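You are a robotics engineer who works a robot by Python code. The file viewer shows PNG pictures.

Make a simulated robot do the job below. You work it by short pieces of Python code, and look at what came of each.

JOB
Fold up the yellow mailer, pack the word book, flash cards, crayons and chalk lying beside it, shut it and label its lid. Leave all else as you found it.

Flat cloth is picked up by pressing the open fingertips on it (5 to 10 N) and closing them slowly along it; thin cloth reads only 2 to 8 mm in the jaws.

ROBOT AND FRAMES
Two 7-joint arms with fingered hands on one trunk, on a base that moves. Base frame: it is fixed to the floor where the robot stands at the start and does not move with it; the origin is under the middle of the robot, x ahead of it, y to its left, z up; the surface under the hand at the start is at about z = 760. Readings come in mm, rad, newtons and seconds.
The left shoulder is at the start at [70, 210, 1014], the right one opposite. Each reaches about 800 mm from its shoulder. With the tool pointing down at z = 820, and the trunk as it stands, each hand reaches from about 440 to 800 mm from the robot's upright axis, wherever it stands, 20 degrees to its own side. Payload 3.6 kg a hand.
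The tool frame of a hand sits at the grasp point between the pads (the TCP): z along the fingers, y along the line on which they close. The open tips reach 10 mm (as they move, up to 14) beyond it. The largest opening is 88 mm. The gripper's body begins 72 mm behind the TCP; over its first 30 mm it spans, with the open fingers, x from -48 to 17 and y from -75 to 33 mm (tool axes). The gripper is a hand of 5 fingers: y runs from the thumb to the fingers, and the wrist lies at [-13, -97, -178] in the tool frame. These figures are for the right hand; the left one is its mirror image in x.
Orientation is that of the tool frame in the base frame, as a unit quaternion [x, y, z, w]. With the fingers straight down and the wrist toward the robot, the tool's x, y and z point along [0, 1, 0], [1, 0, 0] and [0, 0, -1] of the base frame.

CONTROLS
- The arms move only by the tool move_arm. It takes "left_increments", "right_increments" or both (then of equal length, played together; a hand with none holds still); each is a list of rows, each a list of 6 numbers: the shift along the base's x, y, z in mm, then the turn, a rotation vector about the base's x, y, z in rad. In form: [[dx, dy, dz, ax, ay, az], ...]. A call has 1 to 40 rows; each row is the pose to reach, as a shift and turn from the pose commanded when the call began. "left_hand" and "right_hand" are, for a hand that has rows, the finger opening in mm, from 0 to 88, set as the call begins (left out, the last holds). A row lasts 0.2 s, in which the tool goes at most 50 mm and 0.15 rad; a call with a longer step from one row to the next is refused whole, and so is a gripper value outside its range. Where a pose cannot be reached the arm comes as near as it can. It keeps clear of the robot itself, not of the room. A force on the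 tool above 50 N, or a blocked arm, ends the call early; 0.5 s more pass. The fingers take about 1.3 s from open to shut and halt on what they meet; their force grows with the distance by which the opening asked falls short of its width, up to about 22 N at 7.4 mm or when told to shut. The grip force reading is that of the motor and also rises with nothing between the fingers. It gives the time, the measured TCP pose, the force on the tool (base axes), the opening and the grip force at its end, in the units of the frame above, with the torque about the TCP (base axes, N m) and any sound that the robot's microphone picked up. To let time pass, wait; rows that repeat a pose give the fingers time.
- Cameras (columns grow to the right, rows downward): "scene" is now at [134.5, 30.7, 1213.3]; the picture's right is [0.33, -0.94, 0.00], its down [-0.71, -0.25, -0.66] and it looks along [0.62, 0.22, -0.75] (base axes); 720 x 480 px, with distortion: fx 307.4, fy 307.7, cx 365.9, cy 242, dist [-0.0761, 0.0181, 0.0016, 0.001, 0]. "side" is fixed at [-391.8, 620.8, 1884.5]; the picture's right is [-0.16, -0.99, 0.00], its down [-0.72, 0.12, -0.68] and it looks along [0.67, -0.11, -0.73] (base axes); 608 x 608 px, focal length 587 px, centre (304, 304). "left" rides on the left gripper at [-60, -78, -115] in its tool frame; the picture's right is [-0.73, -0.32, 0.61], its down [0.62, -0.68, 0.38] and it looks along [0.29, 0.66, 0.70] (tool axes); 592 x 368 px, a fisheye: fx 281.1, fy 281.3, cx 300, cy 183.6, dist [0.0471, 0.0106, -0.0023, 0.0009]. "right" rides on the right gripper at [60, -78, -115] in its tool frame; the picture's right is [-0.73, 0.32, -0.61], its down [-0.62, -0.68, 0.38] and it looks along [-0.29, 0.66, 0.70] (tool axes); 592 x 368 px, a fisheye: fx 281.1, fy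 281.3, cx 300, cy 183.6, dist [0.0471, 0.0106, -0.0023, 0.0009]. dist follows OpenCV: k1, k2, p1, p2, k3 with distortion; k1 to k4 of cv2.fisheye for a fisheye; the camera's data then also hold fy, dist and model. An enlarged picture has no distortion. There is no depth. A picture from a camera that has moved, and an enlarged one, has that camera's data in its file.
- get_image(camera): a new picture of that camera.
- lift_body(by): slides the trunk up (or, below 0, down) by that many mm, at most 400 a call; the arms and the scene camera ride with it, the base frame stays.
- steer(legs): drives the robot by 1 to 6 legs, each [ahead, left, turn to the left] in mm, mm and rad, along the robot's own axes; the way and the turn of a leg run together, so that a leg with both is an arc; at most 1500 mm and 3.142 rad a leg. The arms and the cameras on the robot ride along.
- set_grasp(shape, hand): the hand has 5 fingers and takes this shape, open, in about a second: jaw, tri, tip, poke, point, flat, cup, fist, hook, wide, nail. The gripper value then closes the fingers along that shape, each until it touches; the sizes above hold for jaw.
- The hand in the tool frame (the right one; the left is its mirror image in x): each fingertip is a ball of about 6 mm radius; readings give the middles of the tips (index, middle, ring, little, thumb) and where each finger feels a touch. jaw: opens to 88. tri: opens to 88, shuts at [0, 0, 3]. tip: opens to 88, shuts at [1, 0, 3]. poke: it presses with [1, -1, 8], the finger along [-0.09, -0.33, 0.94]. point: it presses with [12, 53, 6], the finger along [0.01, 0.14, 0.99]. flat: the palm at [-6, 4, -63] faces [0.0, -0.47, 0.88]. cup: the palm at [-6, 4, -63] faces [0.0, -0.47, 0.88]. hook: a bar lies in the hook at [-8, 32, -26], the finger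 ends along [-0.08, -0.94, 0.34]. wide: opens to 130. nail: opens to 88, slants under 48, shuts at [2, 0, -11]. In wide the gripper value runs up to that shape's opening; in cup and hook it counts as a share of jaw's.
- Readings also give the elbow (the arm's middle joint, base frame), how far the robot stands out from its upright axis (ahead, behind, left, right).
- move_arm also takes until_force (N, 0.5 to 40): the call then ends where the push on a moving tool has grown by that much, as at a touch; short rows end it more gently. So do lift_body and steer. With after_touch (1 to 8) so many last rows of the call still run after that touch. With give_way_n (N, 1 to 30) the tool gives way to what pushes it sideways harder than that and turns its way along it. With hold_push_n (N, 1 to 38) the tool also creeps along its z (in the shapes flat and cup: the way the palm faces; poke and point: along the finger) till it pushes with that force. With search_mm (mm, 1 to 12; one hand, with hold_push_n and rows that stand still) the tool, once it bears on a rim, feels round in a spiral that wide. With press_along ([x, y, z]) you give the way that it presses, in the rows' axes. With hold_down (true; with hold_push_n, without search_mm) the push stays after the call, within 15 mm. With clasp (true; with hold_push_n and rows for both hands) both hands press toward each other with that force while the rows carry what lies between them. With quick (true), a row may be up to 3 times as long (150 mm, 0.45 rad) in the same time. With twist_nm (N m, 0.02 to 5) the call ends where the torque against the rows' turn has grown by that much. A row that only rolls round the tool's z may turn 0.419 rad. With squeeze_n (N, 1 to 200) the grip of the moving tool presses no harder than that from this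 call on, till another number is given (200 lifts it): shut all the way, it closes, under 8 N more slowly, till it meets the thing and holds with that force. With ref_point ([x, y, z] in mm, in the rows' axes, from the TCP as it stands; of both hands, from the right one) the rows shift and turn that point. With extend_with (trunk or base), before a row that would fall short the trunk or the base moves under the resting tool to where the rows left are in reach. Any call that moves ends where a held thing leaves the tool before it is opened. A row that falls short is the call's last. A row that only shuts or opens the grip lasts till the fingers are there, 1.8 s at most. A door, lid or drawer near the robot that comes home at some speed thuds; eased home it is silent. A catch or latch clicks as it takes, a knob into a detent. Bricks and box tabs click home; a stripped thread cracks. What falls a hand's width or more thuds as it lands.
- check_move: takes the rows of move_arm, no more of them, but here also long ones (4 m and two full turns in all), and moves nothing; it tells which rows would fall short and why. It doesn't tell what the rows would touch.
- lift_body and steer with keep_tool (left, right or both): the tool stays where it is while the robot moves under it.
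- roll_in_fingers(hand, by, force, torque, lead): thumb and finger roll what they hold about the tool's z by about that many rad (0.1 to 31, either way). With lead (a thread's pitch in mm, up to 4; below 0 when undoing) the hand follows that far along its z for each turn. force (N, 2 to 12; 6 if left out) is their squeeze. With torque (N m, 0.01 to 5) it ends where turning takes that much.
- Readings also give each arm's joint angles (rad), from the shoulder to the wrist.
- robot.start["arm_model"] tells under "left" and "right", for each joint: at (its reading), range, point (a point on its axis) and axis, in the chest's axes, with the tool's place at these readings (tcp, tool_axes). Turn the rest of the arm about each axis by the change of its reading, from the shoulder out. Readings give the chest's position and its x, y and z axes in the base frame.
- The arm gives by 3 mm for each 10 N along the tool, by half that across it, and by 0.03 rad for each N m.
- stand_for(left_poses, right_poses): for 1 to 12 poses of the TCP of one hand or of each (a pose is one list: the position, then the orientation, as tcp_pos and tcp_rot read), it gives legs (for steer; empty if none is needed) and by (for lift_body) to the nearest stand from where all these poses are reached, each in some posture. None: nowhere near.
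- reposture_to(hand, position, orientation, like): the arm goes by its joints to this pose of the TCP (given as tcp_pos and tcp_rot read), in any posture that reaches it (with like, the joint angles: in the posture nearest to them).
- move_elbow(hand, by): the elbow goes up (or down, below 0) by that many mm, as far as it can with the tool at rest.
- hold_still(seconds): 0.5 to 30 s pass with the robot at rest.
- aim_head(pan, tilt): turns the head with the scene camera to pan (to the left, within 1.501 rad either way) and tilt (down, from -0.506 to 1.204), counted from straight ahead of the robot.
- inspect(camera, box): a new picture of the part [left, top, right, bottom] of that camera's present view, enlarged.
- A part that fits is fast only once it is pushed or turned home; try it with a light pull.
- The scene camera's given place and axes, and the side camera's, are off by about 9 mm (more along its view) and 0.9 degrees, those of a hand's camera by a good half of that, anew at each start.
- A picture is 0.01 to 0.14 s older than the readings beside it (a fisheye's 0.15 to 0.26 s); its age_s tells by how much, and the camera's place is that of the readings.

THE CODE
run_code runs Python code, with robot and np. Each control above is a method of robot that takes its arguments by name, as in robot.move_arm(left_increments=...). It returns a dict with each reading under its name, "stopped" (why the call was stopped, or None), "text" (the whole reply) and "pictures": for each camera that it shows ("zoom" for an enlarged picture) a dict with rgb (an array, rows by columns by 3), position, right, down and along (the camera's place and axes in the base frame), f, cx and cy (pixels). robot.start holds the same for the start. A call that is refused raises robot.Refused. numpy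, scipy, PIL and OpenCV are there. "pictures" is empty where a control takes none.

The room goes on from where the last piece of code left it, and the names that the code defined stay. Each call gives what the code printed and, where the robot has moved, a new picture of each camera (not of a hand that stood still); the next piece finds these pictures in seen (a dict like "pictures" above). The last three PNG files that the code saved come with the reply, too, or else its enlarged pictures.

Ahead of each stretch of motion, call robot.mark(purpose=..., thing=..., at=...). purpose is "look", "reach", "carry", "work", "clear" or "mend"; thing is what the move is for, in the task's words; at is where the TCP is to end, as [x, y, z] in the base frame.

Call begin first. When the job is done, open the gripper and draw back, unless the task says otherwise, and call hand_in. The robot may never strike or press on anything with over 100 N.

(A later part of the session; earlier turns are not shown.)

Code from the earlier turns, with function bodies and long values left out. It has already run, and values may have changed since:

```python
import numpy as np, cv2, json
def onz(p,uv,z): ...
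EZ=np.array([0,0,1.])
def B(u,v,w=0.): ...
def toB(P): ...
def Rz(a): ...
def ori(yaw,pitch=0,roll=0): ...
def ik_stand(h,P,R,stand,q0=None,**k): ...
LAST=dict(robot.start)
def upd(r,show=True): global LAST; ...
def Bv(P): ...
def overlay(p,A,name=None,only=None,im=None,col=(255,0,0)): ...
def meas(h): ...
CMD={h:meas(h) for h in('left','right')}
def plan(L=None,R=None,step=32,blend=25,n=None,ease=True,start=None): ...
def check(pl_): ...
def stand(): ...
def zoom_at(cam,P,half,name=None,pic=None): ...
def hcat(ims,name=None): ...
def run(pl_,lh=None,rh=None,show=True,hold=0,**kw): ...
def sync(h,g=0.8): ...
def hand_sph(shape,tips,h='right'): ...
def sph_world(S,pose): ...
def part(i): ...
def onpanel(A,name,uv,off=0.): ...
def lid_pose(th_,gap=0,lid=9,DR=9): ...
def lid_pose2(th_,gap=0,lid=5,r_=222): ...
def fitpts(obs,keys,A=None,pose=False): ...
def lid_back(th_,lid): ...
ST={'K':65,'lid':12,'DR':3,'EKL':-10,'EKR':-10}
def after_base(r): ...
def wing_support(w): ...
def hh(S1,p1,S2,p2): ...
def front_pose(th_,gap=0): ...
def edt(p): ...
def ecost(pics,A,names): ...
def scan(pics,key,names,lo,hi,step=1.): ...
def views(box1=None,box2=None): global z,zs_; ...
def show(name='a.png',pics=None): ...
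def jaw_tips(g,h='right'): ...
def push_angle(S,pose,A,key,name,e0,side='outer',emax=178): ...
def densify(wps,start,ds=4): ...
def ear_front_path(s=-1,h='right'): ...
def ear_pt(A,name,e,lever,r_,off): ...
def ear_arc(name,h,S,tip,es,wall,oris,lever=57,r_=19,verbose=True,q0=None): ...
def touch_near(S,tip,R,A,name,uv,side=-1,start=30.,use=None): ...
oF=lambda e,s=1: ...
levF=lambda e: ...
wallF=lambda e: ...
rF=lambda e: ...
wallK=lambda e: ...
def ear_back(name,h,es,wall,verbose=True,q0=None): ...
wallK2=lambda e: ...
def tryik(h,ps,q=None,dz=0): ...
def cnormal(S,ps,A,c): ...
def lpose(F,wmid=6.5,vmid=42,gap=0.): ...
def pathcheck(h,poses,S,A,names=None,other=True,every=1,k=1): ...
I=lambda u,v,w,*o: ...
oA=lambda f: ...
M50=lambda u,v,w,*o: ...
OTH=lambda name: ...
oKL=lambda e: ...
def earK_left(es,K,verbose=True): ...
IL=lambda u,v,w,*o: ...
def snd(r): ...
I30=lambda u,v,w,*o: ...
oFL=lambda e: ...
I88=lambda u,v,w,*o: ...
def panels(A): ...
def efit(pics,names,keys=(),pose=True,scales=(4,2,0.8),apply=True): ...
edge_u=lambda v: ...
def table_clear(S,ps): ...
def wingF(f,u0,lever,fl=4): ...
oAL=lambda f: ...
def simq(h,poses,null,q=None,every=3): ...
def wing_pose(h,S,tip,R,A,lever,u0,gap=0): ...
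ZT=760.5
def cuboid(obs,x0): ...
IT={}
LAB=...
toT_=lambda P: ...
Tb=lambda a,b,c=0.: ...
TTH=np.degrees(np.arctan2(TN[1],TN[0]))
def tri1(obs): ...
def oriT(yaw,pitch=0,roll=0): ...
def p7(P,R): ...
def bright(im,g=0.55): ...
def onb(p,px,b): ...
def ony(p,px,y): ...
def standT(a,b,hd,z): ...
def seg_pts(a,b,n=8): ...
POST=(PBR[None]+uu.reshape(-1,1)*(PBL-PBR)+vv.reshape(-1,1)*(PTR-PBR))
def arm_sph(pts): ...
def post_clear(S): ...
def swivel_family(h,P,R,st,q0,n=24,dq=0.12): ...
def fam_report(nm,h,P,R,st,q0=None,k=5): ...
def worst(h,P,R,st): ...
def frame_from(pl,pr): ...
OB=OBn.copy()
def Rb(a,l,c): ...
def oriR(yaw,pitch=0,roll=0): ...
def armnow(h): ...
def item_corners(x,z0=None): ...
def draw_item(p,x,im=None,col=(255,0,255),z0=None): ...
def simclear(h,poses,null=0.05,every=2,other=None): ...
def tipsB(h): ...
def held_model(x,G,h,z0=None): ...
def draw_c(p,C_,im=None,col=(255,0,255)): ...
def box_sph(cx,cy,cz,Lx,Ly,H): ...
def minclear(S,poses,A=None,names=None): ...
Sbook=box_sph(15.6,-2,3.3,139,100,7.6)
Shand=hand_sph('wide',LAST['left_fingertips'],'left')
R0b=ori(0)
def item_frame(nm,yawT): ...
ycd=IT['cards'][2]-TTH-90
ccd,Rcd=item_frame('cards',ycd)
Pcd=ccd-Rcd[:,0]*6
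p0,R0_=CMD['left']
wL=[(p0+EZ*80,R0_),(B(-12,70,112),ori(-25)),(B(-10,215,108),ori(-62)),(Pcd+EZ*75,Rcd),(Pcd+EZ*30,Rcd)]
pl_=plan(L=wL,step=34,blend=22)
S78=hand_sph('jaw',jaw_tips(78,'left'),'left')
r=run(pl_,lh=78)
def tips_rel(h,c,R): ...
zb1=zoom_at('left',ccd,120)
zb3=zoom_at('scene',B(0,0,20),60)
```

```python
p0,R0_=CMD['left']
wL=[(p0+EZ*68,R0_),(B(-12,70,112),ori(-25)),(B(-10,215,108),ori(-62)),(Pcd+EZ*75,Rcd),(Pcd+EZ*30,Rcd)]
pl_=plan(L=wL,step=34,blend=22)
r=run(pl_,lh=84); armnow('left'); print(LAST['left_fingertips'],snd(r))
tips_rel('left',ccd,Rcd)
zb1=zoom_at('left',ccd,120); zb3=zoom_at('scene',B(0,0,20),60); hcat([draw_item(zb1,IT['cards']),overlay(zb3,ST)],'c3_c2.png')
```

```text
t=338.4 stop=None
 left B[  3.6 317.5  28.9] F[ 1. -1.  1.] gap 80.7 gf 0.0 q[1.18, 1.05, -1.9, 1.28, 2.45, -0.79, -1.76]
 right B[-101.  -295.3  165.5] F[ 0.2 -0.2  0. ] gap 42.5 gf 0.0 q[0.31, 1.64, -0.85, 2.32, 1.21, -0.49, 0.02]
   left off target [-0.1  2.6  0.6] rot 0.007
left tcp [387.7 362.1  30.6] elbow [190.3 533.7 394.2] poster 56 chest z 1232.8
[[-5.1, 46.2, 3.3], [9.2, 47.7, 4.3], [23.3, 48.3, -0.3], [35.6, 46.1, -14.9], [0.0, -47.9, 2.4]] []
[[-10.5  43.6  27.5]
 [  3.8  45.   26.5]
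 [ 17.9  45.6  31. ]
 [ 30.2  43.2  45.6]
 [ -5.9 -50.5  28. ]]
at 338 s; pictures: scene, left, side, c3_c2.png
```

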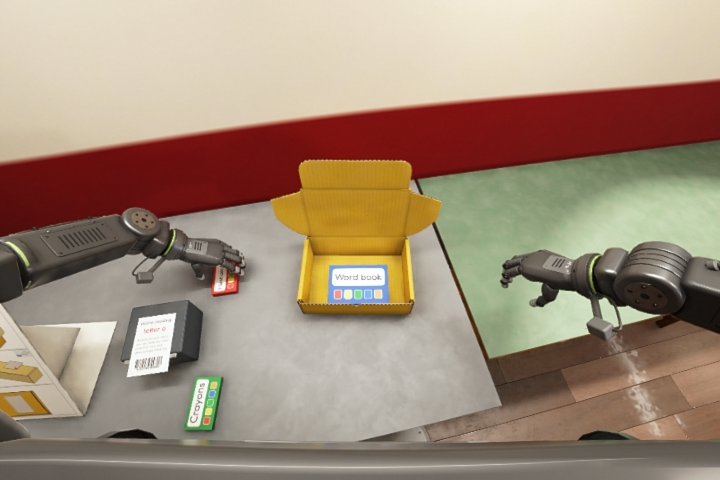

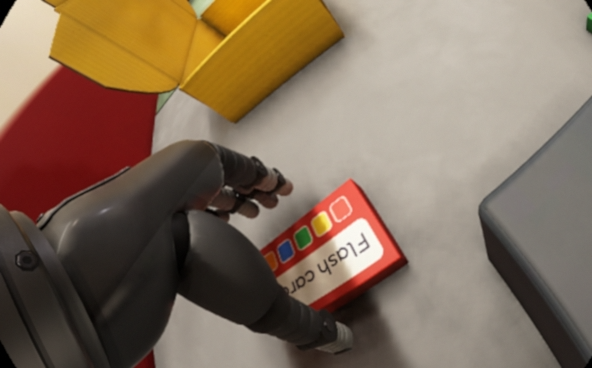

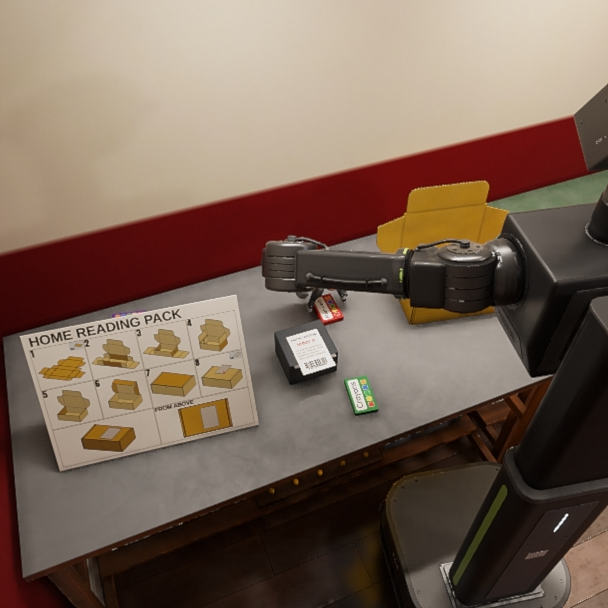

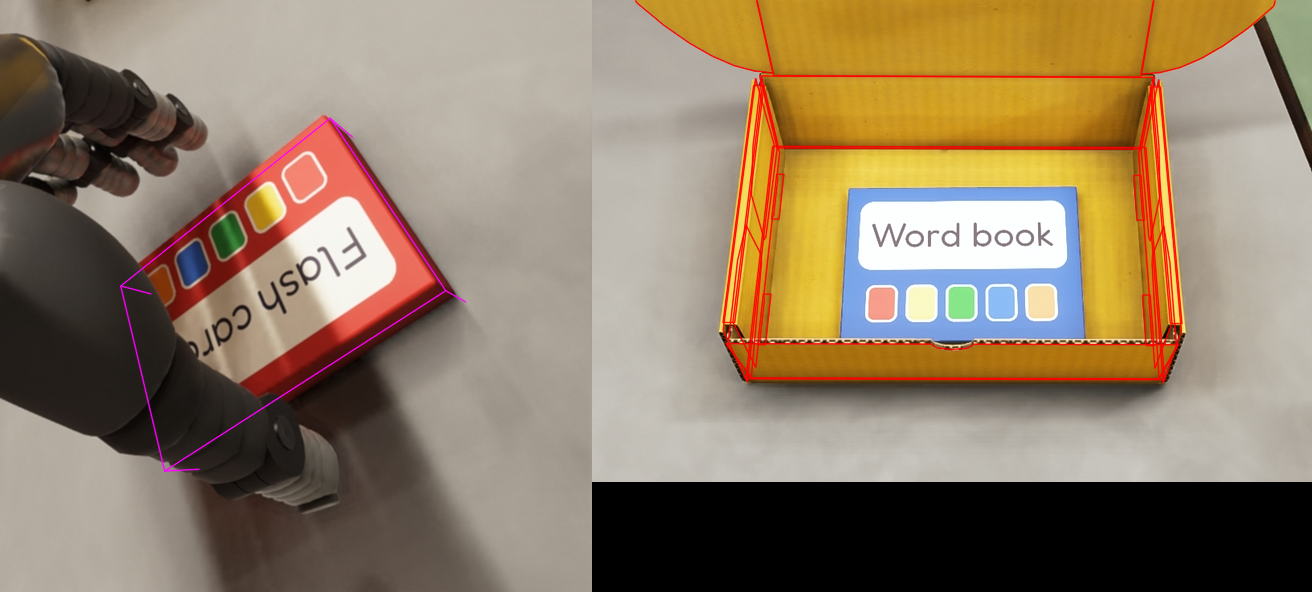

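```python
for px in ((848-592,188),(1076-592,187),(842-592,336),(1084-592,336)): print(toB(onz(zb3,px,OB[2]+7.3)))
p0,R0_=CMD['left']; pm=meas('left')[0]
tg=p0+(Pcd+EZ*15-pm)
r=run(plan(L=[(tg,R0_)],n=3),lh=72,show=False); print(r['stopped'],LAST['left_force']); tips_rel('left',ccd,Rcd)
if not r['stopped']:
    r=run({'left':[CMD['left']]*3},lh=0,squeeze_n=9); tips_rel('left',ccd,Rcd); print(LAST['left_fingertips'])
```

```text
[[42.5 67.9  7.3]]
[[ 43.7 -72.3   7.3]]
[[-53.7  65.    7.3]]
[[-53.4 -73.3   7.3]]
None [-0.1, 0.3, 0.1]
[[ -9.9  45.5  11.1]
 [  4.   44.1  11.1]
 [ 17.8  46.2  15.2]
 [ 30.5  46.2  28.2]
 [ -5.4 -40.   12.4]]
t=342.0 stop=None
 left B[  4.8 311.9  13.9] F[0.4 0.5 1.3] gap 54.6 gf 9.2 q[1.13, 1.02, -1.88, 1.24, 2.46, -0.78, -1.78]
 right B[-101.1 -295.3  165.5] F[-0.7  1.3 -0.1] gap 42.5 gf 0.0 q[0.31, 1.64, -0.85, 2.32, 1.21, -0.49, 0.02]
 {'left_mean force': [0.16, -0.06, -0.12], 'left_touch': [[-5.3, 29.5, 3.5], [8.9, 28.4, 3.2], [23.0, 28.7, -0.4], None, [0.1, -29.5, 3.0]], 'right_mean force': [-0.03, -0.18, 0.19]}
   left off target [ 1.  -0.4  1.2] rot 0.006
[[-10.5  36.5  11.9]
 [  3.8  35.6  12.3]
 [ 18.   35.4  15.4]
 [ 29.2  33.2  25.9]
 [ -4.9 -30.1  12.6]]
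[[-5.2, 33.3, 3.8], [9.1, 32.5, 3.3], [23.3, 32.4, 0.2], [34.5, 30.3, -10.3], [0.7, -33.2, 2.9]]
at 342 s; pictures: scene, left, side
```

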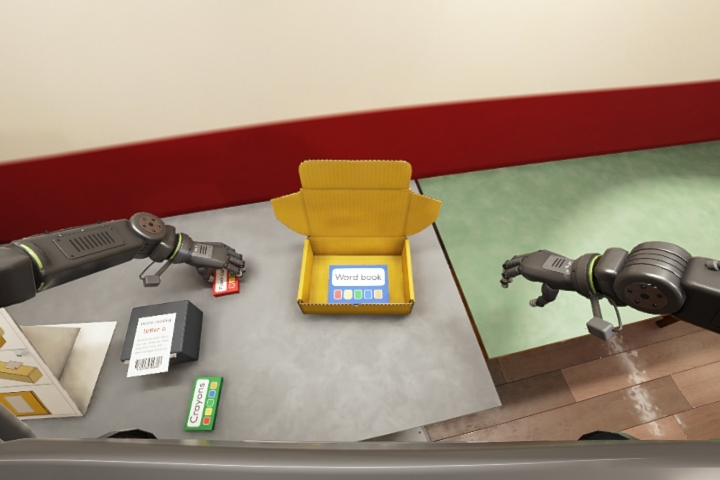

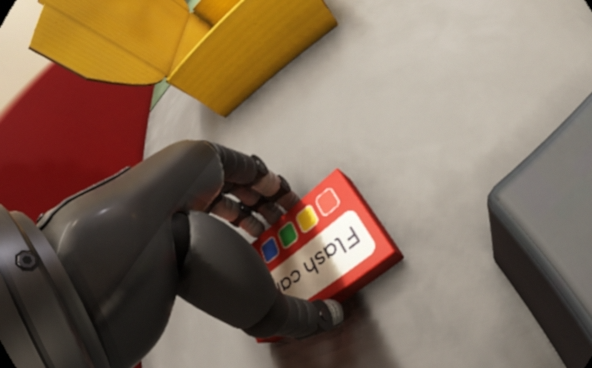

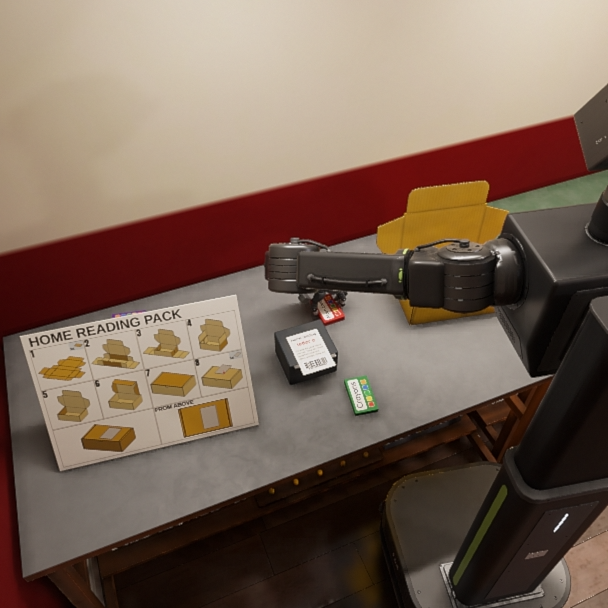

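```python
GC=meas('left'); sync('left',0.5); p0,R0_=CMD['left']
R9=ori(-90); Scd=box_sph(5.5,0,8.2,90,57,14.8); Shand=hand_sph('jaw',LAST['left_fingertips'],'left')
wL=[(p0+EZ*40,R0_),(B(-4,255,110),ori(-82)),(B(-10,10,116),R9),(B(-10.5,-43,90),R9),(B(-10.5,-43,27),R9)]
pl_=plan(L=wL,step=32,blend=24)
minclear(Scd,pl_['left']); minclear(Shand,pl_['left']); simclear('left',pl_['left'],every=4)
robot.mark(purpose='carry',thing='flash cards',at=[float(x) for x in B(-10.5,-43,23)])
r=run(pl_); armnow('left'); print(LAST['left_fingertips'],snd(r))
if not r['stopped']:
    p0,R0_=CMD['left']
    r=run({'left':[(p0-EZ*d,R0_) for d in(2,4,6,8,10)]},until_force=2.0)
    print(toB(tipsB('left')))
```

```text
0:WL 159 | 1:DL 155 | 2:DL 135 | 3:DL 108 | 4:DL 83 | 5:DL 60 | 6:DL 43 | 7:SL 31 | 8:SL 22 | 9:SL 22 | 10:SL 24 | 11:lid 40 | 12:lid 41 | 13:lid 41 | 14:F 37 | 15:F 33 | 16:F 31 | 17:floor 20 | 18:floor 11
0:DL 128 | 1:DL 119 | 2:DL 102 | 3:DL 82 | 4:DL 66 | 5:DL 50 | 6:DL 44 | 7:SL 31 | 8:SL 28 | 9:SL 36 | 10:SL 29 | 11:SL 40 | 12:T 46 | 13:T 44 | 14:IR 40 | 15:IR 21 | 16:IR 15 | 17:IR 15 | 18:IR 15
0 [387.0, 357.0, 26.0] e0 m0.57 [1.0, 1.1, -1.6, 1.3, 2.3, -0.8, -1.7] elbow [180.0, 533.0, 374.0] poster 48
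4 [368.0, 304.0, 106.0] e0 m0.49 [0.9, 1.2, -1.4, 1.6, 1.9, -0.9, -1.3] elbow [162.0, 554.0, 390.0] poster 75
8 [341.0, 190.0, 114.0] e0 m0.53 [1.0, 1.0, -1.4, 1.8, 1.7, -0.9, -0.9] elbow [197.0, 512.0, 367.0] poster 109
12 [313.0, 75.0, 117.0] e0 m0.53 [1.0, 0.7, -1.4, 1.7, 1.5, -0.9, -0.6] elbow [238.0, 435.0, 345.0] poster 143
16 [299.0, 12.0, 53.0] e0 m0.60 [0.9, 0.4, -1.5, 1.5, 1.4, -0.8, -0.7] elbow [236.0, 371.0, 305.0] poster 192
18 [299.0, 12.0, 29.0] e0 m0.62 [0.9, 0.4, -1.5, 1.4, 1.4, -0.8, -0.7] elbow [228.0, 365.0, 292.0] poster 199
t=347.0 stop=None
 left B[ -9.7 -41.6  28.1] F[-1.  -0.1 -0.4] gap 53.7 gf 9.1 q[1.34, 0.33, -2.13, 1.47, 1.95, -0.35, -0.79]
 right B[ -99.  -296.4  165.2] F[-0.1 -0.2  0.1] gap 42.5 gf 0.1 q[0.31, 1.65, -0.85, 2.33, 1.22, -0.49, 0.01]
 {'left_touch': [[-5.2, 28.9, 4.3], [8.9, 28.2, 3.3], [22.7, 26.6, 0.5], None, [-0.7, -29.6, 2.6]]}
   left off target [0.8 1.4 1.1] rot 0.006
left tcp [300.2  13.5  29.8] elbow [280.2 335.2 385.6] poster 248 chest z 1229.1
[[-5.0, 32.1, 3.9], [8.1, 32.5, 4.1], [23.6, 31.3, 0.0], [34.5, 29.4, -10.4], [-1.1, -33.9, 3.0]] []
t=348.2 stop=stopped in row 3 (left hand): the force on the tool changed by as much as was asked; the commanded pose now lies on the row's line, as far along as the tool got
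 left B[-10.8 -41.3  25.1] F[-0.9 -0.2  1.4] gap 53.6 gf 9.0 q[1.34, 0.33, -2.13, 1.46, 1.95, -0.35, -0.79]
 right B[ -98.9 -296.4  165.2] F[ 0.2 -0.4  0.5] gap 42.5 gf 0.1 q[0.31, 1.65, -0.85, 2.33, 1.22, -0.49, 0.01]
 {'left_touch': [[-5.0, 27.7, 3.9], [8.8, 28.4, 2.5], [22.5, 27.4, 0.1], None, [0.3, -30.3, 3.2]]}
   left off target [-0.3  1.7  8.1] rot 0.005
[[-15.9 -73.4  21.3]
 [ -2.8 -73.8  21. ]
 [ 12.7 -72.6  25. ]
 [ 23.7 -70.7  35.4]
 [-10.9  -7.6  21.5]]
at 348 s; pictures: scene, left, side
```

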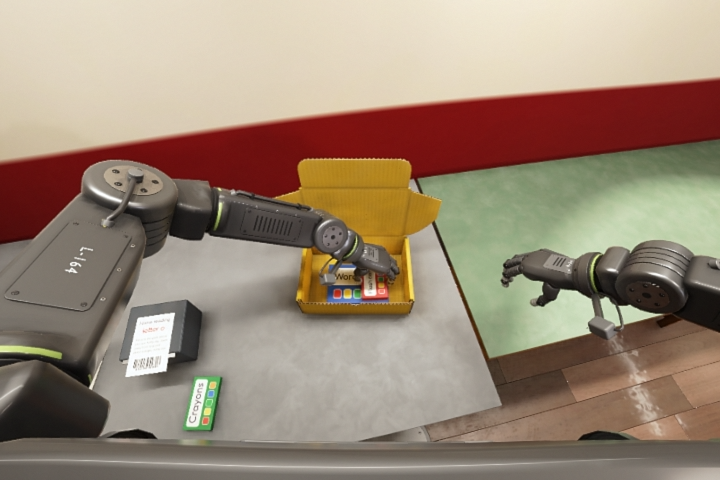

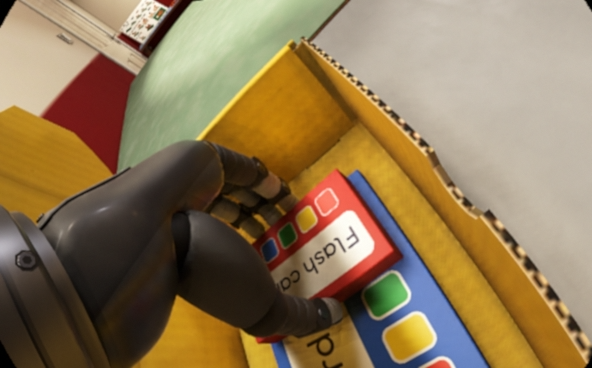

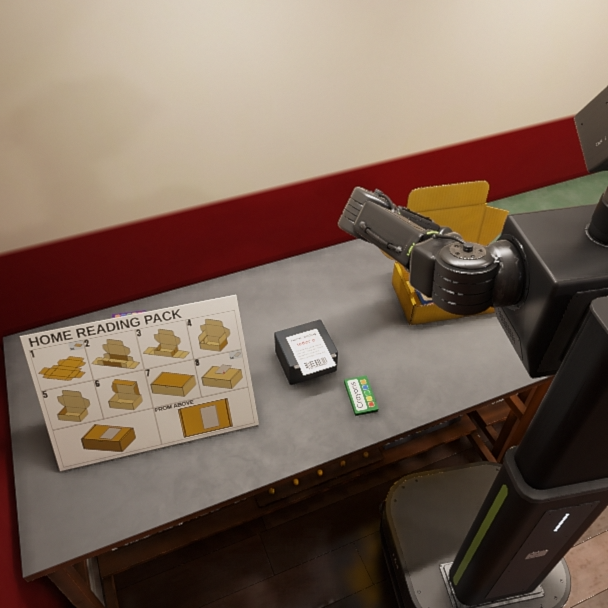

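```python
ycr=IT['crayons'][2]-TTH-90; ccr,Rcr=item_frame('crayons',ycr)
Pcr=ccr-Rcr[:,0]*9
LABP=np.array(LAB); print(LABP.shape,toT_(LABP))
uu,vv=np.meshgrid(np.linspace(0,1,16),np.linspace(0,1,16)); uu=uu.reshape(-1,1); vv=vv.reshape(-1,1)
Dc=item_corners(IT['dispenser'])
DISP=np.vstack([LABP[0]+uu*(LABP[1]-LABP[0])+vv*(LABP[3]-LABP[0])]+[Dc[4]+uu*(Dc[5]-Dc[4])+vv*(Dc[7]-Dc[4])]+[Dc[i]+uu*(Dc[(i+1)%4]-Dc[i])+vv*(Dc[i+4]-Dc[i]) for i in range(4)])
def cloud_clear(S,ps,C_):
    W_=sph_world(S,ps); d=np.linalg.norm(W_[:,None,:3]-C_[None],axis=2).min(1)-S[:,3]; i=d.argmin(); return '%.0f %s'%(d[i],part(i))
p0,R0_=CMD['left']
wL=[(p0+EZ*45,R0_),(B(-12,-15,110),R0_),(B(-45,150,112),ori(-88)),(Tb(150,350,85),Rcr),(Pcr+EZ*40,Rcr),(Pcr+EZ*22,Rcr)]
pl_=plan(L=wL,step=34,blend=20); pl_={'left':[(p0,R0_)]+pl_['left']}
S70=hand_sph('jaw',jaw_tips(72,'left'),'left'); minclear(S70,pl_['left'][:14]); print([cloud_clear(S70,ps,DISP) for ps in pl_['left'][10:]+[(Pcr+EZ*10,Rcr)]])
simclear('left',pl_['left']+[(Pcr+EZ*10,Rcr)],every=3); check(pl_)
```

```text
(4, 3) [[292.8 510.2  75.4]
 [289.8 433.8  75.2]
 [176.2 438.4  74. ]
 [179.  514.4  74.3]]
Traceback (most recent call last):
  File "code186", line 5, in <module>
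    Dc=item_corners(IT['dispenser'])
                    ~~^^^^^^^^^^^^^
KeyError: 'dispenser'
at 348 s; pictures: none, as the robot has not moved
```

```python
print(IT.keys()); kd=[k for k in IT if k.startswith('d')][0]
Dc=item_corners(IT[kd])
DISP=np.vstack([LABP[0]+uu*(LABP[1]-LABP[0])+vv*(LABP[3]-LABP[0])]+[Dc[4]+uu*(Dc[5]-Dc[4])+vv*(Dc[7]-Dc[4])]+[Dc[i]+uu*(Dc[(i+1)%4]-Dc[i])+vv*(Dc[i+4]-Dc[i]) for i in range(4)])
def cloud_clear(S,ps,C_):
    W_=sph_world(S,ps); d=np.linalg.norm(W_[:,None,:3]-C_[None],axis=2).min(1)-S[:,3]; i=d.argmin(); return '%.0f %s'%(d[i],part(i))
p0,R0_=CMD['left']
wL=[(p0+EZ*45,R0_),(B(-12,-15,110),R0_),(B(-45,150,112),ori(-88)),(Tb(150,350,85),Rcr),(Pcr+EZ*40,Rcr),(Pcr+EZ*22,Rcr)]
pl_=plan(L=wL,step=34,blend=20); pl_={'left':[(p0,R0_)]+pl_['left']}
S70=hand_sph('jaw',jaw_tips(72,'left'),'left'); minclear(S70,pl_['left'][:14]); print([cloud_clear(S70,ps,DISP) for ps in pl_['left'][10:]+[(Pcr+EZ*10,Rcr)]])
simclear('left',pl_['left']+[(Pcr+EZ*10,Rcr)],every=3); check(pl_)
```

```text
dict_keys(['book', 'cards', 'chalk', 'disp', 'crayons'])
0:IR 11 | 1:IR 11 | 2:IR 11 | 3:IR 25 | 4:T 46 | 5:T 52 | 6:SL 37 | 7:SL 27 | 8:SL 37 | 9:SL 33 | 10:SL 25 | 11:SL 24 | 12:WL 34 | 13:F 53
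['150 thumb0', '130 thumb0', '110 thumb0', '89 thumb0', '69 thumb0', '52 thumb0', '48 thumb0', '37 thumb0', '37 thumb2', '43 thumb3', '43 palm13', '37 palm13', '29 palm13']
0 [299.0, 12.0, 27.0] e0 m0.60 [1.2, 0.4, -2.0, 1.5, 1.7, -0.5, -0.7] elbow [270.0, 344.0, 360.0] poster 227
3 [300.0, 20.0, 82.0] e0 m0.71 [1.2, 0.5, -1.7, 1.6, 1.5, -0.7, -0.6] elbow [261.0, 380.0, 353.0] poster 192
6 [304.0, 98.0, 112.0] e0 m0.61 [1.1, 0.8, -1.6, 1.8, 1.5, -0.8, -0.6] elbow [235.0, 456.0, 362.0] poster 133
9 [305.0, 192.0, 114.0] e0 m0.58 [1.0, 1.0, -1.5, 1.9, 1.7, -0.8, -0.9] elbow [189.0, 524.0, 375.0] poster 109
12 [249.0, 260.0, 103.0] e0 m0.43 [0.8, 1.3, -1.4, 2.1, 1.7, -0.8, -1.0] elbow [130.0, 577.0, 397.0] poster 104
15 [180.0, 323.0, 90.0] e0 m0.30 [0.6, 1.5, -1.4, 2.2, 1.8, -0.6, -1.2] elbow [73.0, 609.0, 441.0] poster 139
18 [126.0, 381.0, 56.0] e0 m0.35 [0.5, 1.7, -1.5, 2.2, 2.0, -0.4, -1.7] elbow [50.0, 616.0, 467.0] poster 135
21 [113.0, 398.0, 22.0] e0 m0.46 [0.4, 1.6, -1.5, 2.1, 2.2, -0.4, -1.9] elbow [56.0, 614.0, 450.0] poster 122
22 [113.0, 398.0, 10.0] e0 m0.50 [0.4, 1.6, -1.5, 2.0, 2.2, -0.4, -2.0] elbow [59.0, 613.0, 440.0] poster 118
check: every row is in reach
left fingertips at the last pose, as now bent (base frame): [[334.0, 341.0, 780.0], [347.0, 341.0, 781.0], [361.0, 342.0, 784.0], [373.0, 346.0, 794.0], [334.0, 407.0, 780.0]]
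at 348 s; pictures: scene, side
```

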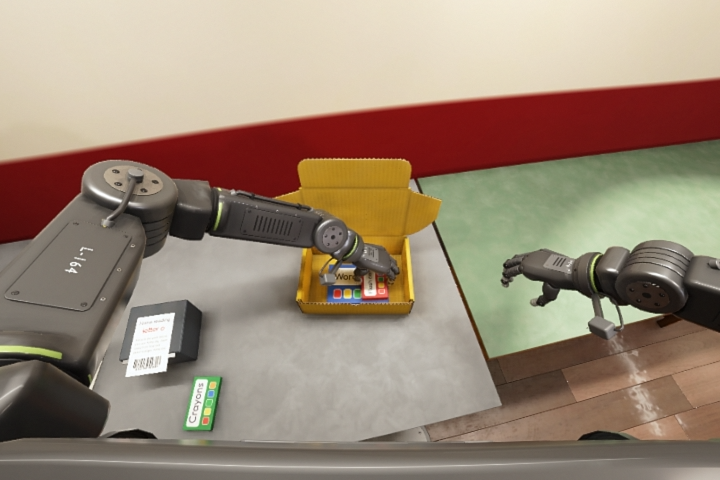

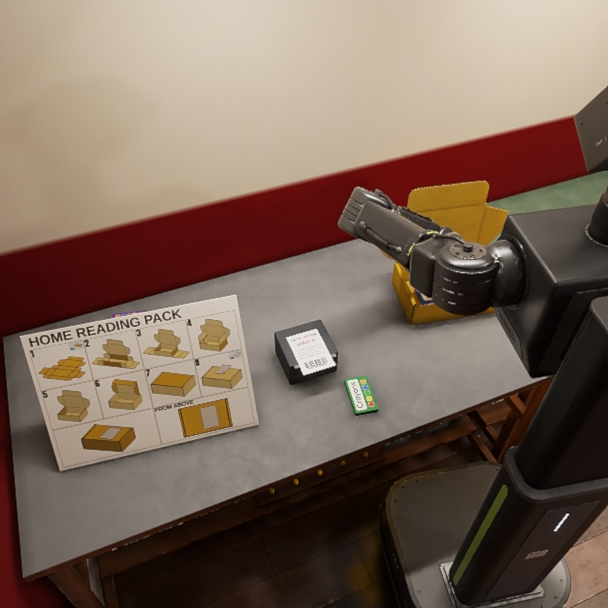

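```python
robot.mark(purpose='clear',thing='flash cards',at=[float(x) for x in p0+EZ*4])
r=run({'left':[(p0,R0_),(p0+EZ*3,R0_)]},lh=72,show=False) if False else None
robot.mark(purpose='reach',thing='crayons',at=[float(x) for x in Pcr+EZ*10])
r=run({'left':[(p0,R0_)]+pl_['left']},lh=72); armnow('left'); print(LAST['left_fingertips'],snd(r))
tips_rel('left',ccr,Rcr)
zb1=zoom_at('left',ccr,120); zb3=zoom_at('scene',B(0,0,20),60); hcat([draw_item(zb1,IT['crayons']),overlay(zb3,ST)],'c3_c3.png')
```

```text
t=354.8 stop=None
 left B[-273.9  296.5   22.2] F[-1.  -0.3 -0.9] gap 72.8 gf 0.0 q[1.22, 1.61, -2.36, 2.06, 2.13, -0.41, -1.9]
 right B[-100.5 -295.8  164.7] F[-0.2 -0.2  0.1] gap 42.5 gf 0.2 q[0.31, 1.64, -0.85, 2.32, 1.22, -0.5, 0.01]
   left off target [-1.6  0.3  1.9] rot 0.006
left tcp [111.8 399.1  23.9] elbow [ 47.8 618.  446.1] poster 124 chest z 1231.6
[[-4.1, 40.7, 3.8], [9.1, 41.7, 2.7], [23.2, 42.4, -0.3], [35.3, 41.3, -12.6], [-0.3, -42.6, 2.8]] []
[[-14.9  40.3  20.2]
 [ -1.7  41.4  21.3]
 [ 12.4  42.1  24.3]
 [ 24.5  41.1  36.6]
 [-10.7 -43.   21. ]]
at 355 s; pictures: scene, left, side, c3_c3.png
```

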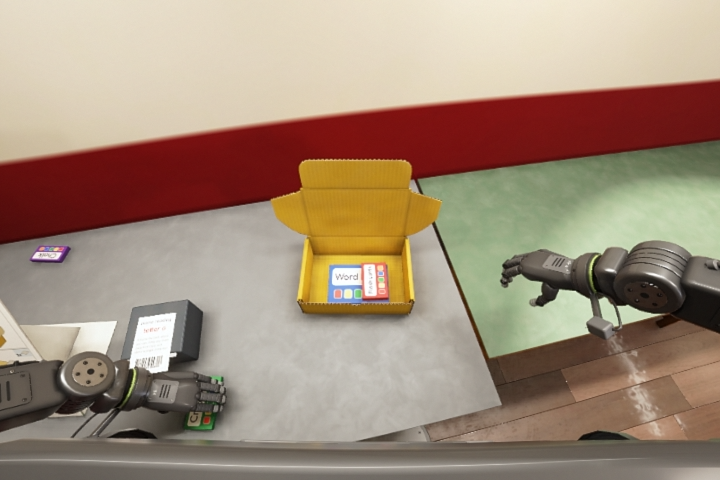

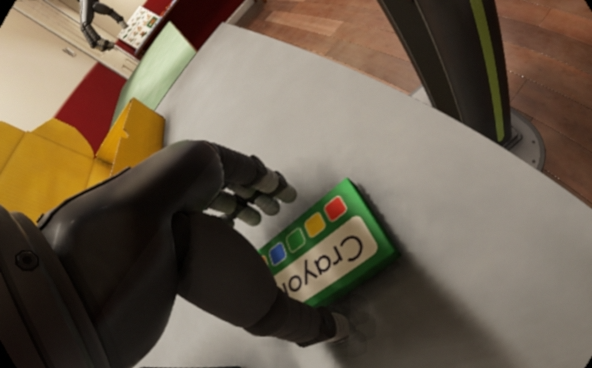

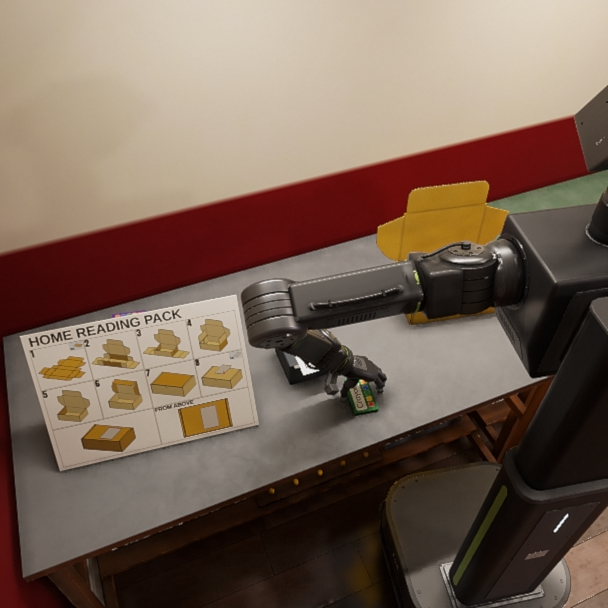

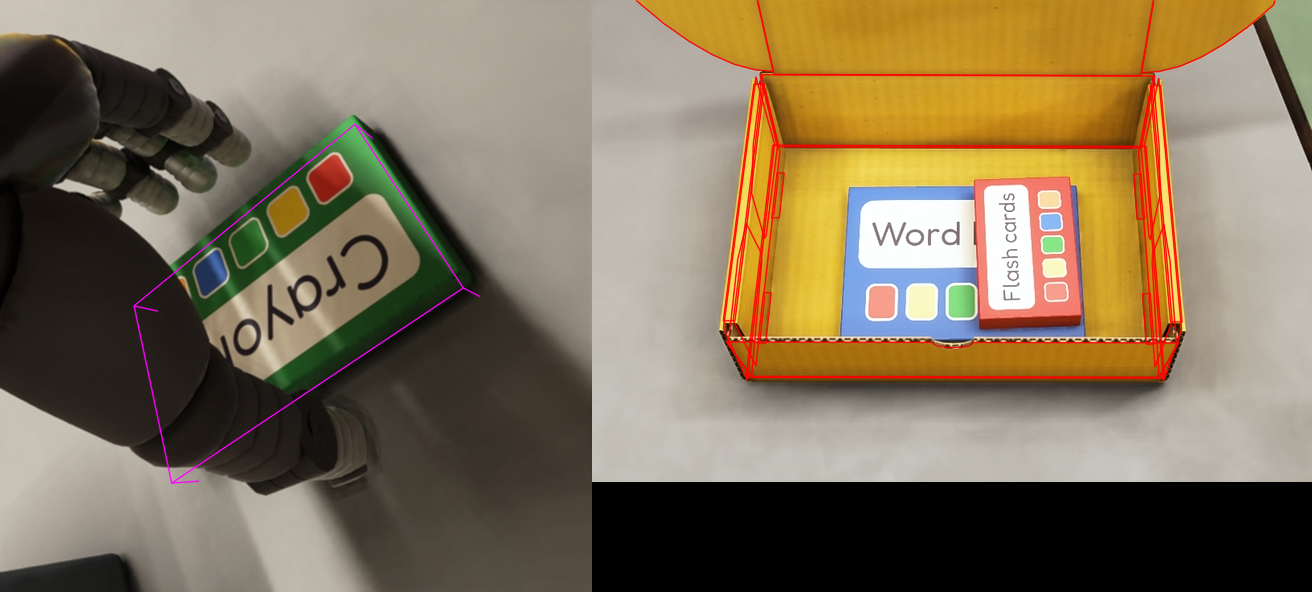

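```python
p0,R0_=CMD['left']; pm=meas('left')[0]
tg=p0+(Pcr+Rcr[:,1]*2+Rcr[:,0]*1+EZ*11-pm)
r=run({'left':[(p0+(tg-p0)*t,R0_) for t in(0.35,0.65,0.85,1,1)]},until_force=2.5,show=False); print(r['stopped'],LAST['left_force']); tips_rel('left',ccr,Rcr)
r=run({'left':[CMD['left']]*3},lh=0,squeeze_n=9); tips_rel('left',ccr,Rcr); print(LAST['left_fingertips'])
```

```text
None [-0.7, 0.1, 0.4]
[[-11.6  43.5   6.5]
 [  1.6  44.6   7.5]
 [ 15.7  45.4  10.5]
 [ 27.8  44.3  22.8]
 [ -7.4 -39.7   7.1]]
t=358.1 stop=None
 left B[-270.3  293.4    8.4] F[ 0.4 -0.4  0.8] gap 49.1 gf 9.5 q[1.19, 1.54, -2.37, 2.01, 2.22, -0.35, -1.98]
 right B[-100.4 -295.8  164.6] F[ 0.4  0.6 -0.3] gap 42.5 gf 0.1 q[0.31, 1.64, -0.85, 2.32, 1.22, -0.5, 0.01]
 {'left_mean force': [0.05, -0.02, 0.38], 'left_touch': [[-4.6, 25.7, 3.5], [8.5, 25.5, 3.5], [23.0, 25.2, -0.2], None, [0.5, -29.7, 2.5]], 'right_mean force': [0.06, -0.02, 0.21]}
   left off target [-0.6 -0.5  1. ] rot 0.006
[[-12.2  33.    7.6]
 [  2.3  33.2   7.1]
 [ 15.7  33.1  10.8]
 [ 28.4  29.5  19.7]
 [ -7.3 -29.3   6.9]]
[[-5.0, 30.2, 2.6], [9.5, 30.3, 3.1], [22.9, 30.1, -0.6], [35.6, 26.5, -9.5], [-0.4, -32.2, 3.1]]
at 358 s; pictures: scene, left, side
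```

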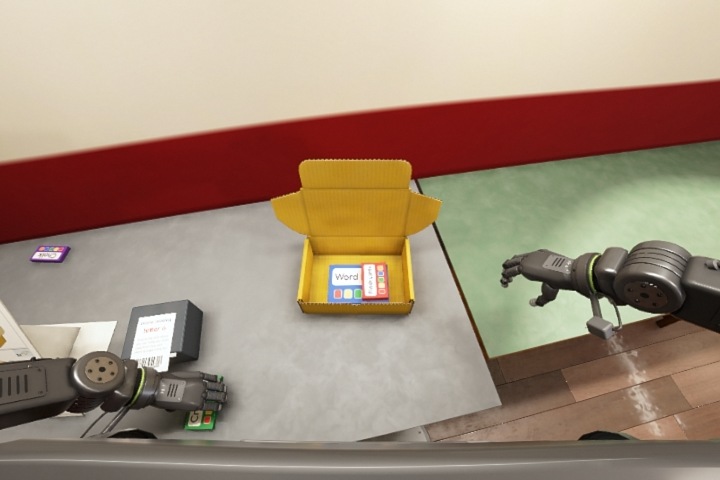

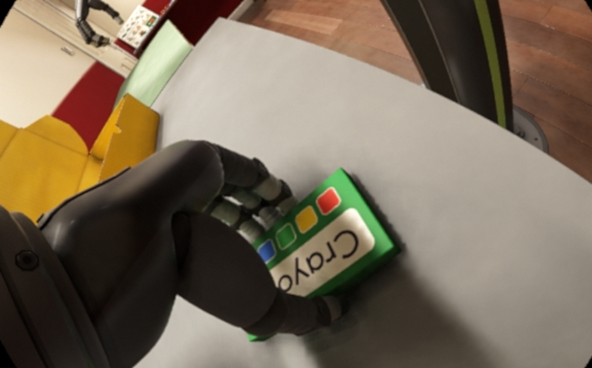

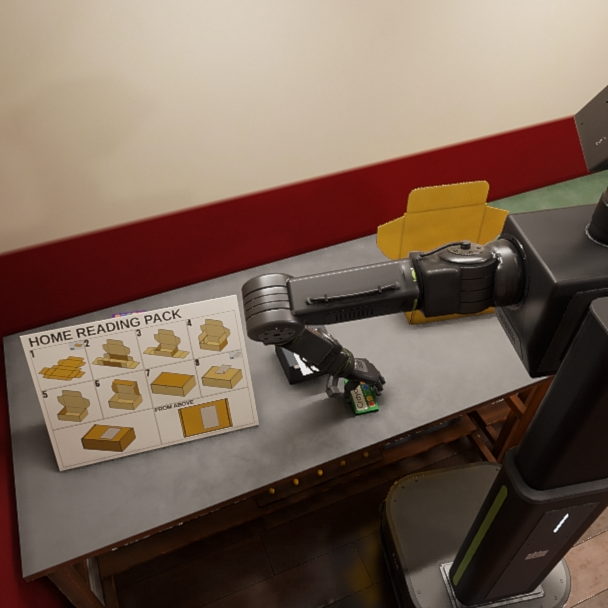

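```python
sync('left',0.5); p0,R0_=CMD['left']
Scr=box_sph(7.5,-1,4.6,94.5,54,10.8); Shand=hand_sph('jaw',LAST['left_fingertips'],'left')
wL=[(p0+EZ*30,R0_),(Tb(150,345,88),Rcr),(B(-55,160,108),R9),(B(-14,50,106),R9),(B(-12,37,80),R9),(B(-12,37,22.5),R9)]
pl_=plan(L=wL,step=32,blend=20)
minclear(Scr,pl_['left'][6:]); minclear(Shand,pl_['left'][6:]); print([cloud_clear(Scr,ps,DISP) for ps in pl_['left'][:9]])
robot.mark(purpose='carry',thing='crayons',at=[float(x) for x in B(-12,37,18)])
r=run(pl_); armnow('left'); print(LAST['left_fingertips'],snd(r))
if not r['stopped']:
    p0,R0_=CMD['left']
    r=run({'left':[(p0-EZ*d,R0_) for d in(2,4,6,8,10)]},until_force=2.0)
    print(toB(tipsB('left')))
```

```text
0:F 87 | 1:WL 66 | 2:WL 52 | 3:WL 41 | 4:WL 32 | 5:SL 22 | 6:SL 22 | 7:SL 21 | 8:IL 32 | 9:F 34 | 10:F 31 | 11:F 29 | 12:floor 21 | 13:floor 12
0:F 89 | 1:F 65 | 2:WL 47 | 3:WL 33 | 4:SL 26 | 5:SL 23 | 6:SL 32 | 7:SL 21 | 8:SL 26 | 9:IL 32 | 10:IL 33 | 11:IL 31 | 12:floor 21 | 13:floor 13
['37 thumb2', '35 thumb2', '33 thumb2', '41 thumb2', '57 thumb0', '72 ring6', '86 ring0', '101 index0', '118 index0']
t=363.1 stop=None
 left B[-11.4  38.1  22.5] F[0.  0.8 0. ] gap 48.7 gf 8.7 q[1.15, 0.6, -1.86, 1.54, 1.77, -0.54, -0.91]
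 right B[ -99.3 -294.9  164.8] F[-0.1 -0.2 -0.5] gap 42.5 gf 0.1 q[0.31, 1.64, -0.85, 2.32, 1.21, -0.49, 0.02]
 {'left_touch': [[-4.7, 25.2, 3.2], [9.2, 25.1, 3.4], [23.5, 24.2, -0.3], None, [-0.7, -28.5, 3.3]]}
   left off target [ 0.6  1.1 -0. ] rot 0.002
left tcp [315.1  91.8  24.2] elbow [253.7 415.3 355.7] poster 164 chest z 1232.7
[[-5.0, 28.8, 3.0], [9.1, 29.4, 3.2], [24.8, 28.3, -0.2], [36.0, 25.5, -10.0], [-0.8, -33.1, 2.5]] []
t=364.5 stop=stopped in row 4 (left hand): the force on the tool changed by as much as was asked; the commanded pose now lies on the row's line, as far along as the tool got
 left B[-11.5  38.1  19.9] F[-0.8  0.2 -0.5] gap 48.6 gf 9.3 q[1.14, 0.6, -1.85, 1.53, 1.77, -0.54, -0.92]
 right B[ -99.1 -294.8  164.7] F[-0.4  0.7  0.5] gap 42.5 gf 0.1 q[0.31, 1.64, -0.85, 2.32, 1.21, -0.49, 0.02]
 {'left_touch': [[-4.9, 25.8, 2.1], [8.1, 24.2, 4.3], [23.9, 24.3, 0.0], None, [0.3, -28.6, 3.1]]}
   left off target [0.5 1.1 7.4] rot 0.002
[[-16.5   9.3  16.8]
 [ -2.4   8.7  16.6]
 [ 13.3   9.8  20. ]
 [ 24.5  12.6  29.8]
 [-11.5  71.4  16.5]]
at 364 s; pictures: scene, left, side
```

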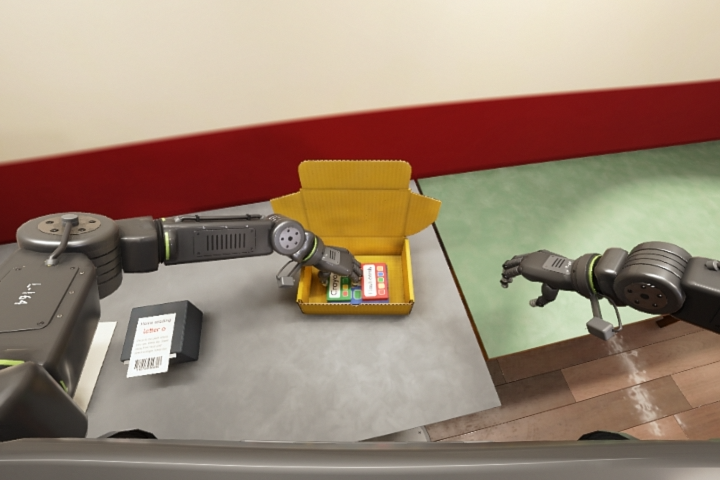

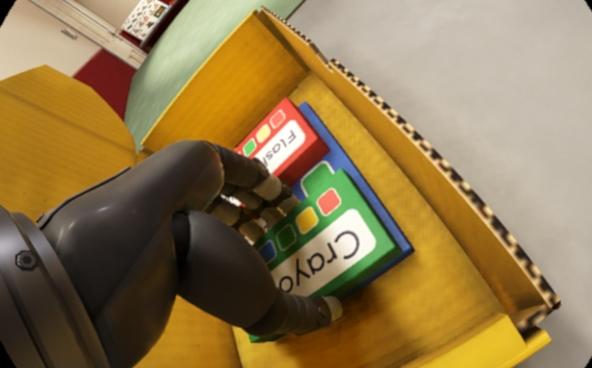

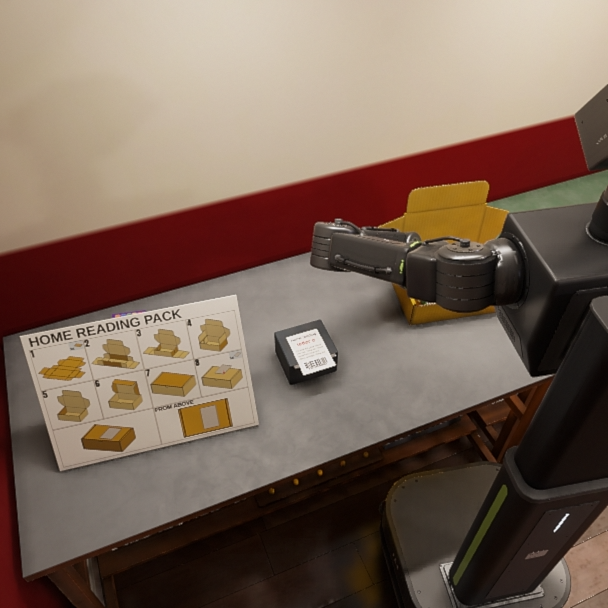

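```python
def worst2(h,P,R,st):
    F_=swivel_family(h,P,R,st,np.array([1.3,0.5,-1.6,1.0,1.6,-0.7,-0.4]),n=14,dq=0.2)
    F_=[f for f in F_ if -2.45<f[0][2]<-0.8]
    if not F_: return None
    return (round(min(post_clear(arm_sph(f[1])) for f in F_)),round(np.linalg.norm(F_[0][1][5]-F_[0][1][1])),round(max(f[2] for f in F_),2))
cch=np.r_[IT['chalk'][:2],ZT]; ych=IT['chalk'][2]-TTH
print(toT_(cch),ych)
for a0,b0,hd_ in ((-120,590,35),(-105,560,35),(-105,590,45),(-120,620,45),(-105,590,55),(-90,560,45)):
    for z_ in (1020,1100,1180):
        st=standT(a0,b0,hd_,z_)
        print((a0,b0,hd_,z_),[worst2('right',cch+EZ*8,oriT(ych,0,rl),st) for rl in (0,-6)])
```

```text
[557.9 837.5   0. ] 76.89941264090074
(-120, 590, 35, 1020) [(30, 572, np.float64(0.65)), (38, 559, np.float64(0.7))]
(-120, 590, 35, 1100) [(17, 588, np.float64(0.57)), (34, 575, np.float64(0.75))]
(-120, 590, 35, 1180) [None, (-23, 601, np.float64(0.16))]
(-105, 560, 35, 1020) [(41, 576, np.float64(0.67)), (49, 563, np.float64(0.71))]
(-105, 560, 35, 1100) [(24, 591, np.float64(0.52)), (40, 579, np.float64(0.7))]
(-105, 560, 35, 1180) [None, None]
(-105, 590, 45, 1020) [(52, 526, np.float64(0.71)), (58, 512, np.float64(0.69))]
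(-105, 590, 45, 1100) [(59, 543, np.float64(0.81)), (66, 529, np.float64(0.83))]
(-105, 590, 45, 1180) [(39, 571, np.float64(0.8)), (46, 558, np.float64(0.92))]
(-120, 620, 45, 1020) [(37, 525, np.float64(0.69)), (44, 511, np.float64(0.71))]
(-120, 620, 45, 1100) [(43, 542, np.float64(0.79)), (51, 528, np.float64(0.82))]
(-120, 620, 45, 1180) [(22, 570, np.float64(0.8)), (31, 557, np.float64(0.93))]
(-105, 590, 55, 1020) [(48, 496, np.float64(0.72)), (52, 482, np.float64(0.7))]
(-105, 590, 55, 1100) [(56, 514, np.float64(0.83)), (59, 501, np.float64(0.85))]
(-105, 590, 55, 1180) [(56, 544, np.float64(0.93)), (60, 531, np.float64(0.98))]
(-90, 560, 45, 1020) [(68, 528, np.float64(0.72)), (72, 515, np.float64(0.7))]
(-90, 560, 45, 1100) [(75, 545, np.float64(0.79)), (79, 533, np.float64(0.82))]
(-90, 560, 45, 1180) [(49, 573, np.float64(0.77)), (60, 561, np.float64(0.89))]
at 364 s; pictures: none, as the robot has not moved
```

```python
def lid_cloud(A=None,names=('lid','T','DL','DR','K','WL','WR','F')):
    Pn=panels(A or ST); out=[]
    for n_ in names:
        P=Pn[n_][0]; c=P.mean(0)
        for i in range(len(P)):
            for s in (1,0.66,0.33): out.append(c+(seg_pts(P[i],P[(i+1)%len(P)],8)-c)*s)
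    return Bv(np.vstack(out))
BOXC=lid_cloud()
def robot_cloud(poses,qs,shapes):
    """spheres of both arms and hands in the present stand"""
    out={}
    for h in poses:
        q,ep,er,mg,pts=ik_stand(h,*poses[h],stand(),qs[h],it=60,null=0.05)
        Sh=np.c_[sph_world(shapes[h],poses[h])[:,:3],shapes[h][:,3]]
        cam=poses[h][0]+poses[h][1]@np.array([60 if h=='right' else -60,-78,-115])
        out[h]=np.vstack([arm_sph(pts),Sh,np.r_[cam,24]]); print(h,'e%.0f m%.2f'%(ep,mg),np.round(q,1).tolist(),'elbow',toT_(pts[3]))
    return out
def sweep(cl,stands,dz=0,n=8):
    x,y,h0=LAST['robot x, y, heading']; o0=np.array([x,y,0]); cur=(o0,h0)
    for a1,b1,hd1 in stands:
        o1=Tb(a1,b1)*[1,1,0]; h1=np.radians(TTH+hd1); dth=h1-cur[1]
        for t in np.linspace(0,1,n+1)[1:]:
            ch=o1-cur[0]; o=cur[0]+(Rz(dth*(t-1)/2)@ch)*(np.sin(dth*t/2)/np.sin(dth/2) if abs(dth)>1e-3 else t); hd=cur[1]+dth*t
            s=[]
            for h,S in cl.items():
                P=o+(S[:,:3]-o0)@Rz(hd-h0).T+EZ*dz
                s.append(h+' '+' '.join('%s %.0f'%(nm,(np.linalg.norm(P[:,None]-C_[None],axis=2).min(1)-S[:,3]).min()) for nm,C_ in(('post',POST),('box',BOXC),('disp',DISP[::3]))))
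            cs=[toT_(o+Rz(hd)@np.array([113,sy*95,0]))[:2] for sy in(1,-1)]
            print(toT_(o)[:2].round(),'%.0f'%(np.degrees(hd)-TTH),' | '.join(s),'base front %.0f'%(max(c[0] for c in cs)+110),'trestle %.0f'%(min(np.hypot(max(44-c[0],0),c[1]+130) for c in cs)-110))
        cur=(o1,h1)
PKL=(Rb(285,270,170),oriR(-45)); PKR=(Rb(300,-400,170),oriR(45))
cl=robot_cloud({'left':PKL,'right':PKR},{'left':np.array([0.4,1.65,-0.9,2.3,1.2,-0.5,0.0]),'right':np.array(LAST['right_joint angles'])},{'left':S70,'right':hand_sph('jaw',jaw_tips(88))})
sweep(cl,[(-140,345,19),(-105,560,50)],n=6)
```

```text
left e0 m0.01 [0.4, 1.8, -1.1, 2.5, 0.9, -0.3, 0.3] elbow [ 35.7 613.4 532.8]
right e0 m0.35 [0.9, 1.9, -1.6, 2.2, 2.1, -0.5, -1.1] elbow [-230.  -372.4  521.5]
[-124.  168.] -7 left post 164 box 204 disp 88 | right post 740 box 207 disp 627 base front 109 trestle 91
[-121.  203.] -2 left post 137 box 266 disp 87 | right post 694 box 147 disp 586 base front 105 trestle 131
[-121.  239.] 4 left post 100 box 330 disp 87 | right post 649 box 98 disp 519 base front 108 trestle 175
[-124.  275.] 9 left post 68 box 394 disp 101 | right post 605 box 86 disp 451 base front 112 trestle 221
[-130.  310.] 14 left post 89 box 458 disp 146 | right post 562 box 80 disp 381 base front 112 trestle 267
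[-140.  345.] 19 left post 130 box 522 disp 203 | right post 503 box 81 disp 310 base front 108 trestle 315
[-126.  379.] 24 left post 153 box 576 disp 251 | right post 432 box 63 disp 241 base front 126 trestle 359
[-115.  414.] 29 left post 179 box 630 disp 303 | right post 361 box 55 disp 176 base front 140 trestle 407
[-108.  450.] 34 left post 208 box 684 disp 355 | right post 290 box 65 disp 125 base front 149 trestle 456
[-104.  487.] 40 left post 241 box 723 disp 408 | right post 221 box 114 disp 110 base front 154 trestle 506
[-103.  523.] 45 left post 276 box 752 disp 461 | right post 158 box 159 disp 111 base front 154 trestle 556
[-105.  560.] 50 left post 313 box 781 disp 513 | right post 109 box 191 disp 118 base front 150 trestle 606
at 364 s; pictures: none, as the robot has not moved
```

```python
PKL=(Rb(300,235,140),oriR(-55))
sync('right',1.0); p0,R0_=CMD['left']
wL=[(p0+EZ*45,R0_),(B(-20,50,108),R0_),(B(-75,150,130),ori(-72)),PKL]
pl_=plan(L=wL,R=[PKR],step=32,blend=20); pl_={h:[CMD[h]]*2+ps for h,ps in pl_.items()}
S62=hand_sph('jaw',jaw_tips(62,'left'),'left'); minclear(S62,pl_['left'])
cl=robot_cloud({'left':PKL},{'left':np.array([0.4,1.65,-0.9,2.3,1.2,-0.5,0.0])},{'left':S70}); sweep(cl,[(-140,345,19)],n=5)
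robot.mark(purpose='clear',thing='crayons',at=[float(x) for x in PKL[0]])
r=run(pl_,lh=62); armnow('left'); armnow('right'); print(snd(r))
zb3=zoom_at('scene',B(0,0,20),60); hcat([overlay(zb3,ST)],'c3_c4.png')
robot.mark(purpose='look',thing='way to the chalk',at=[float(x) for x in PKL[0]])
r=robot.aim_head(pan=1.3,tilt=0.95); upd(r,False)
```

```text
0:floor 11 | 1:floor 11 | 2:floor 25 | 3:IL 28 | 4:IL 26 | 5:SL 29 | 6:SL 32 | 7:SL 46 | 8:SL 43 | 9:SL 47 | 10:WL 58 | 11:WL 76 | 12:F 93 | 13:F 102
left e0 m0.10 [0.3, 1.6, -1.0, 2.4, 1.0, -0.4, -0.0] elbow [ 64.1 613.1 468.9]
[-123.  175.] -6 left post 154 box 168 disp 62 base front 109 trestle 99
[-120.  218.] 0 left post 123 box 245 disp 58 base front 103 trestle 148
[-122.  261.] 7 left post 93 box 322 disp 57 base front 111 trestle 202
[-129.  303.] 13 left post 56 box 400 disp 86 base front 112 trestle 258
[-140.  345.] 19 left post 89 box 478 disp 154 base front 108 trestle 315
t=368.7 stop=None
 left B[-154.8  222.9  140.6] F[ 0.2  0.8 -0.8] gap 62.3 gf 0.0 q[1.26, 1.62, -1.95, 2.42, 1.07, -0.48, -0.07]
 right B[-158.9 -414.2  170.2] F[-0.  -0.1  0.1] gap 42.5 gf 0.1 q[0.68, 1.95, -1.39, 2.16, 2.29, -0.39, -1.22]
   left off target [0.7 3.  2.3] rot 0.006
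   right off target [-2.9  0.8  1.9] rot 0.005
left tcp [213.1 302.4 142.3] elbow [ 55.1 617.3 462. ] poster 178 chest z 1233.7
right tcp [  77.1 -320.1  171.9] elbow [-214.4 -372.4  543.6] poster 785 chest z 1233.7
[]
at 371 s; pictures: scene, right, left, side, c3_c4.png
```

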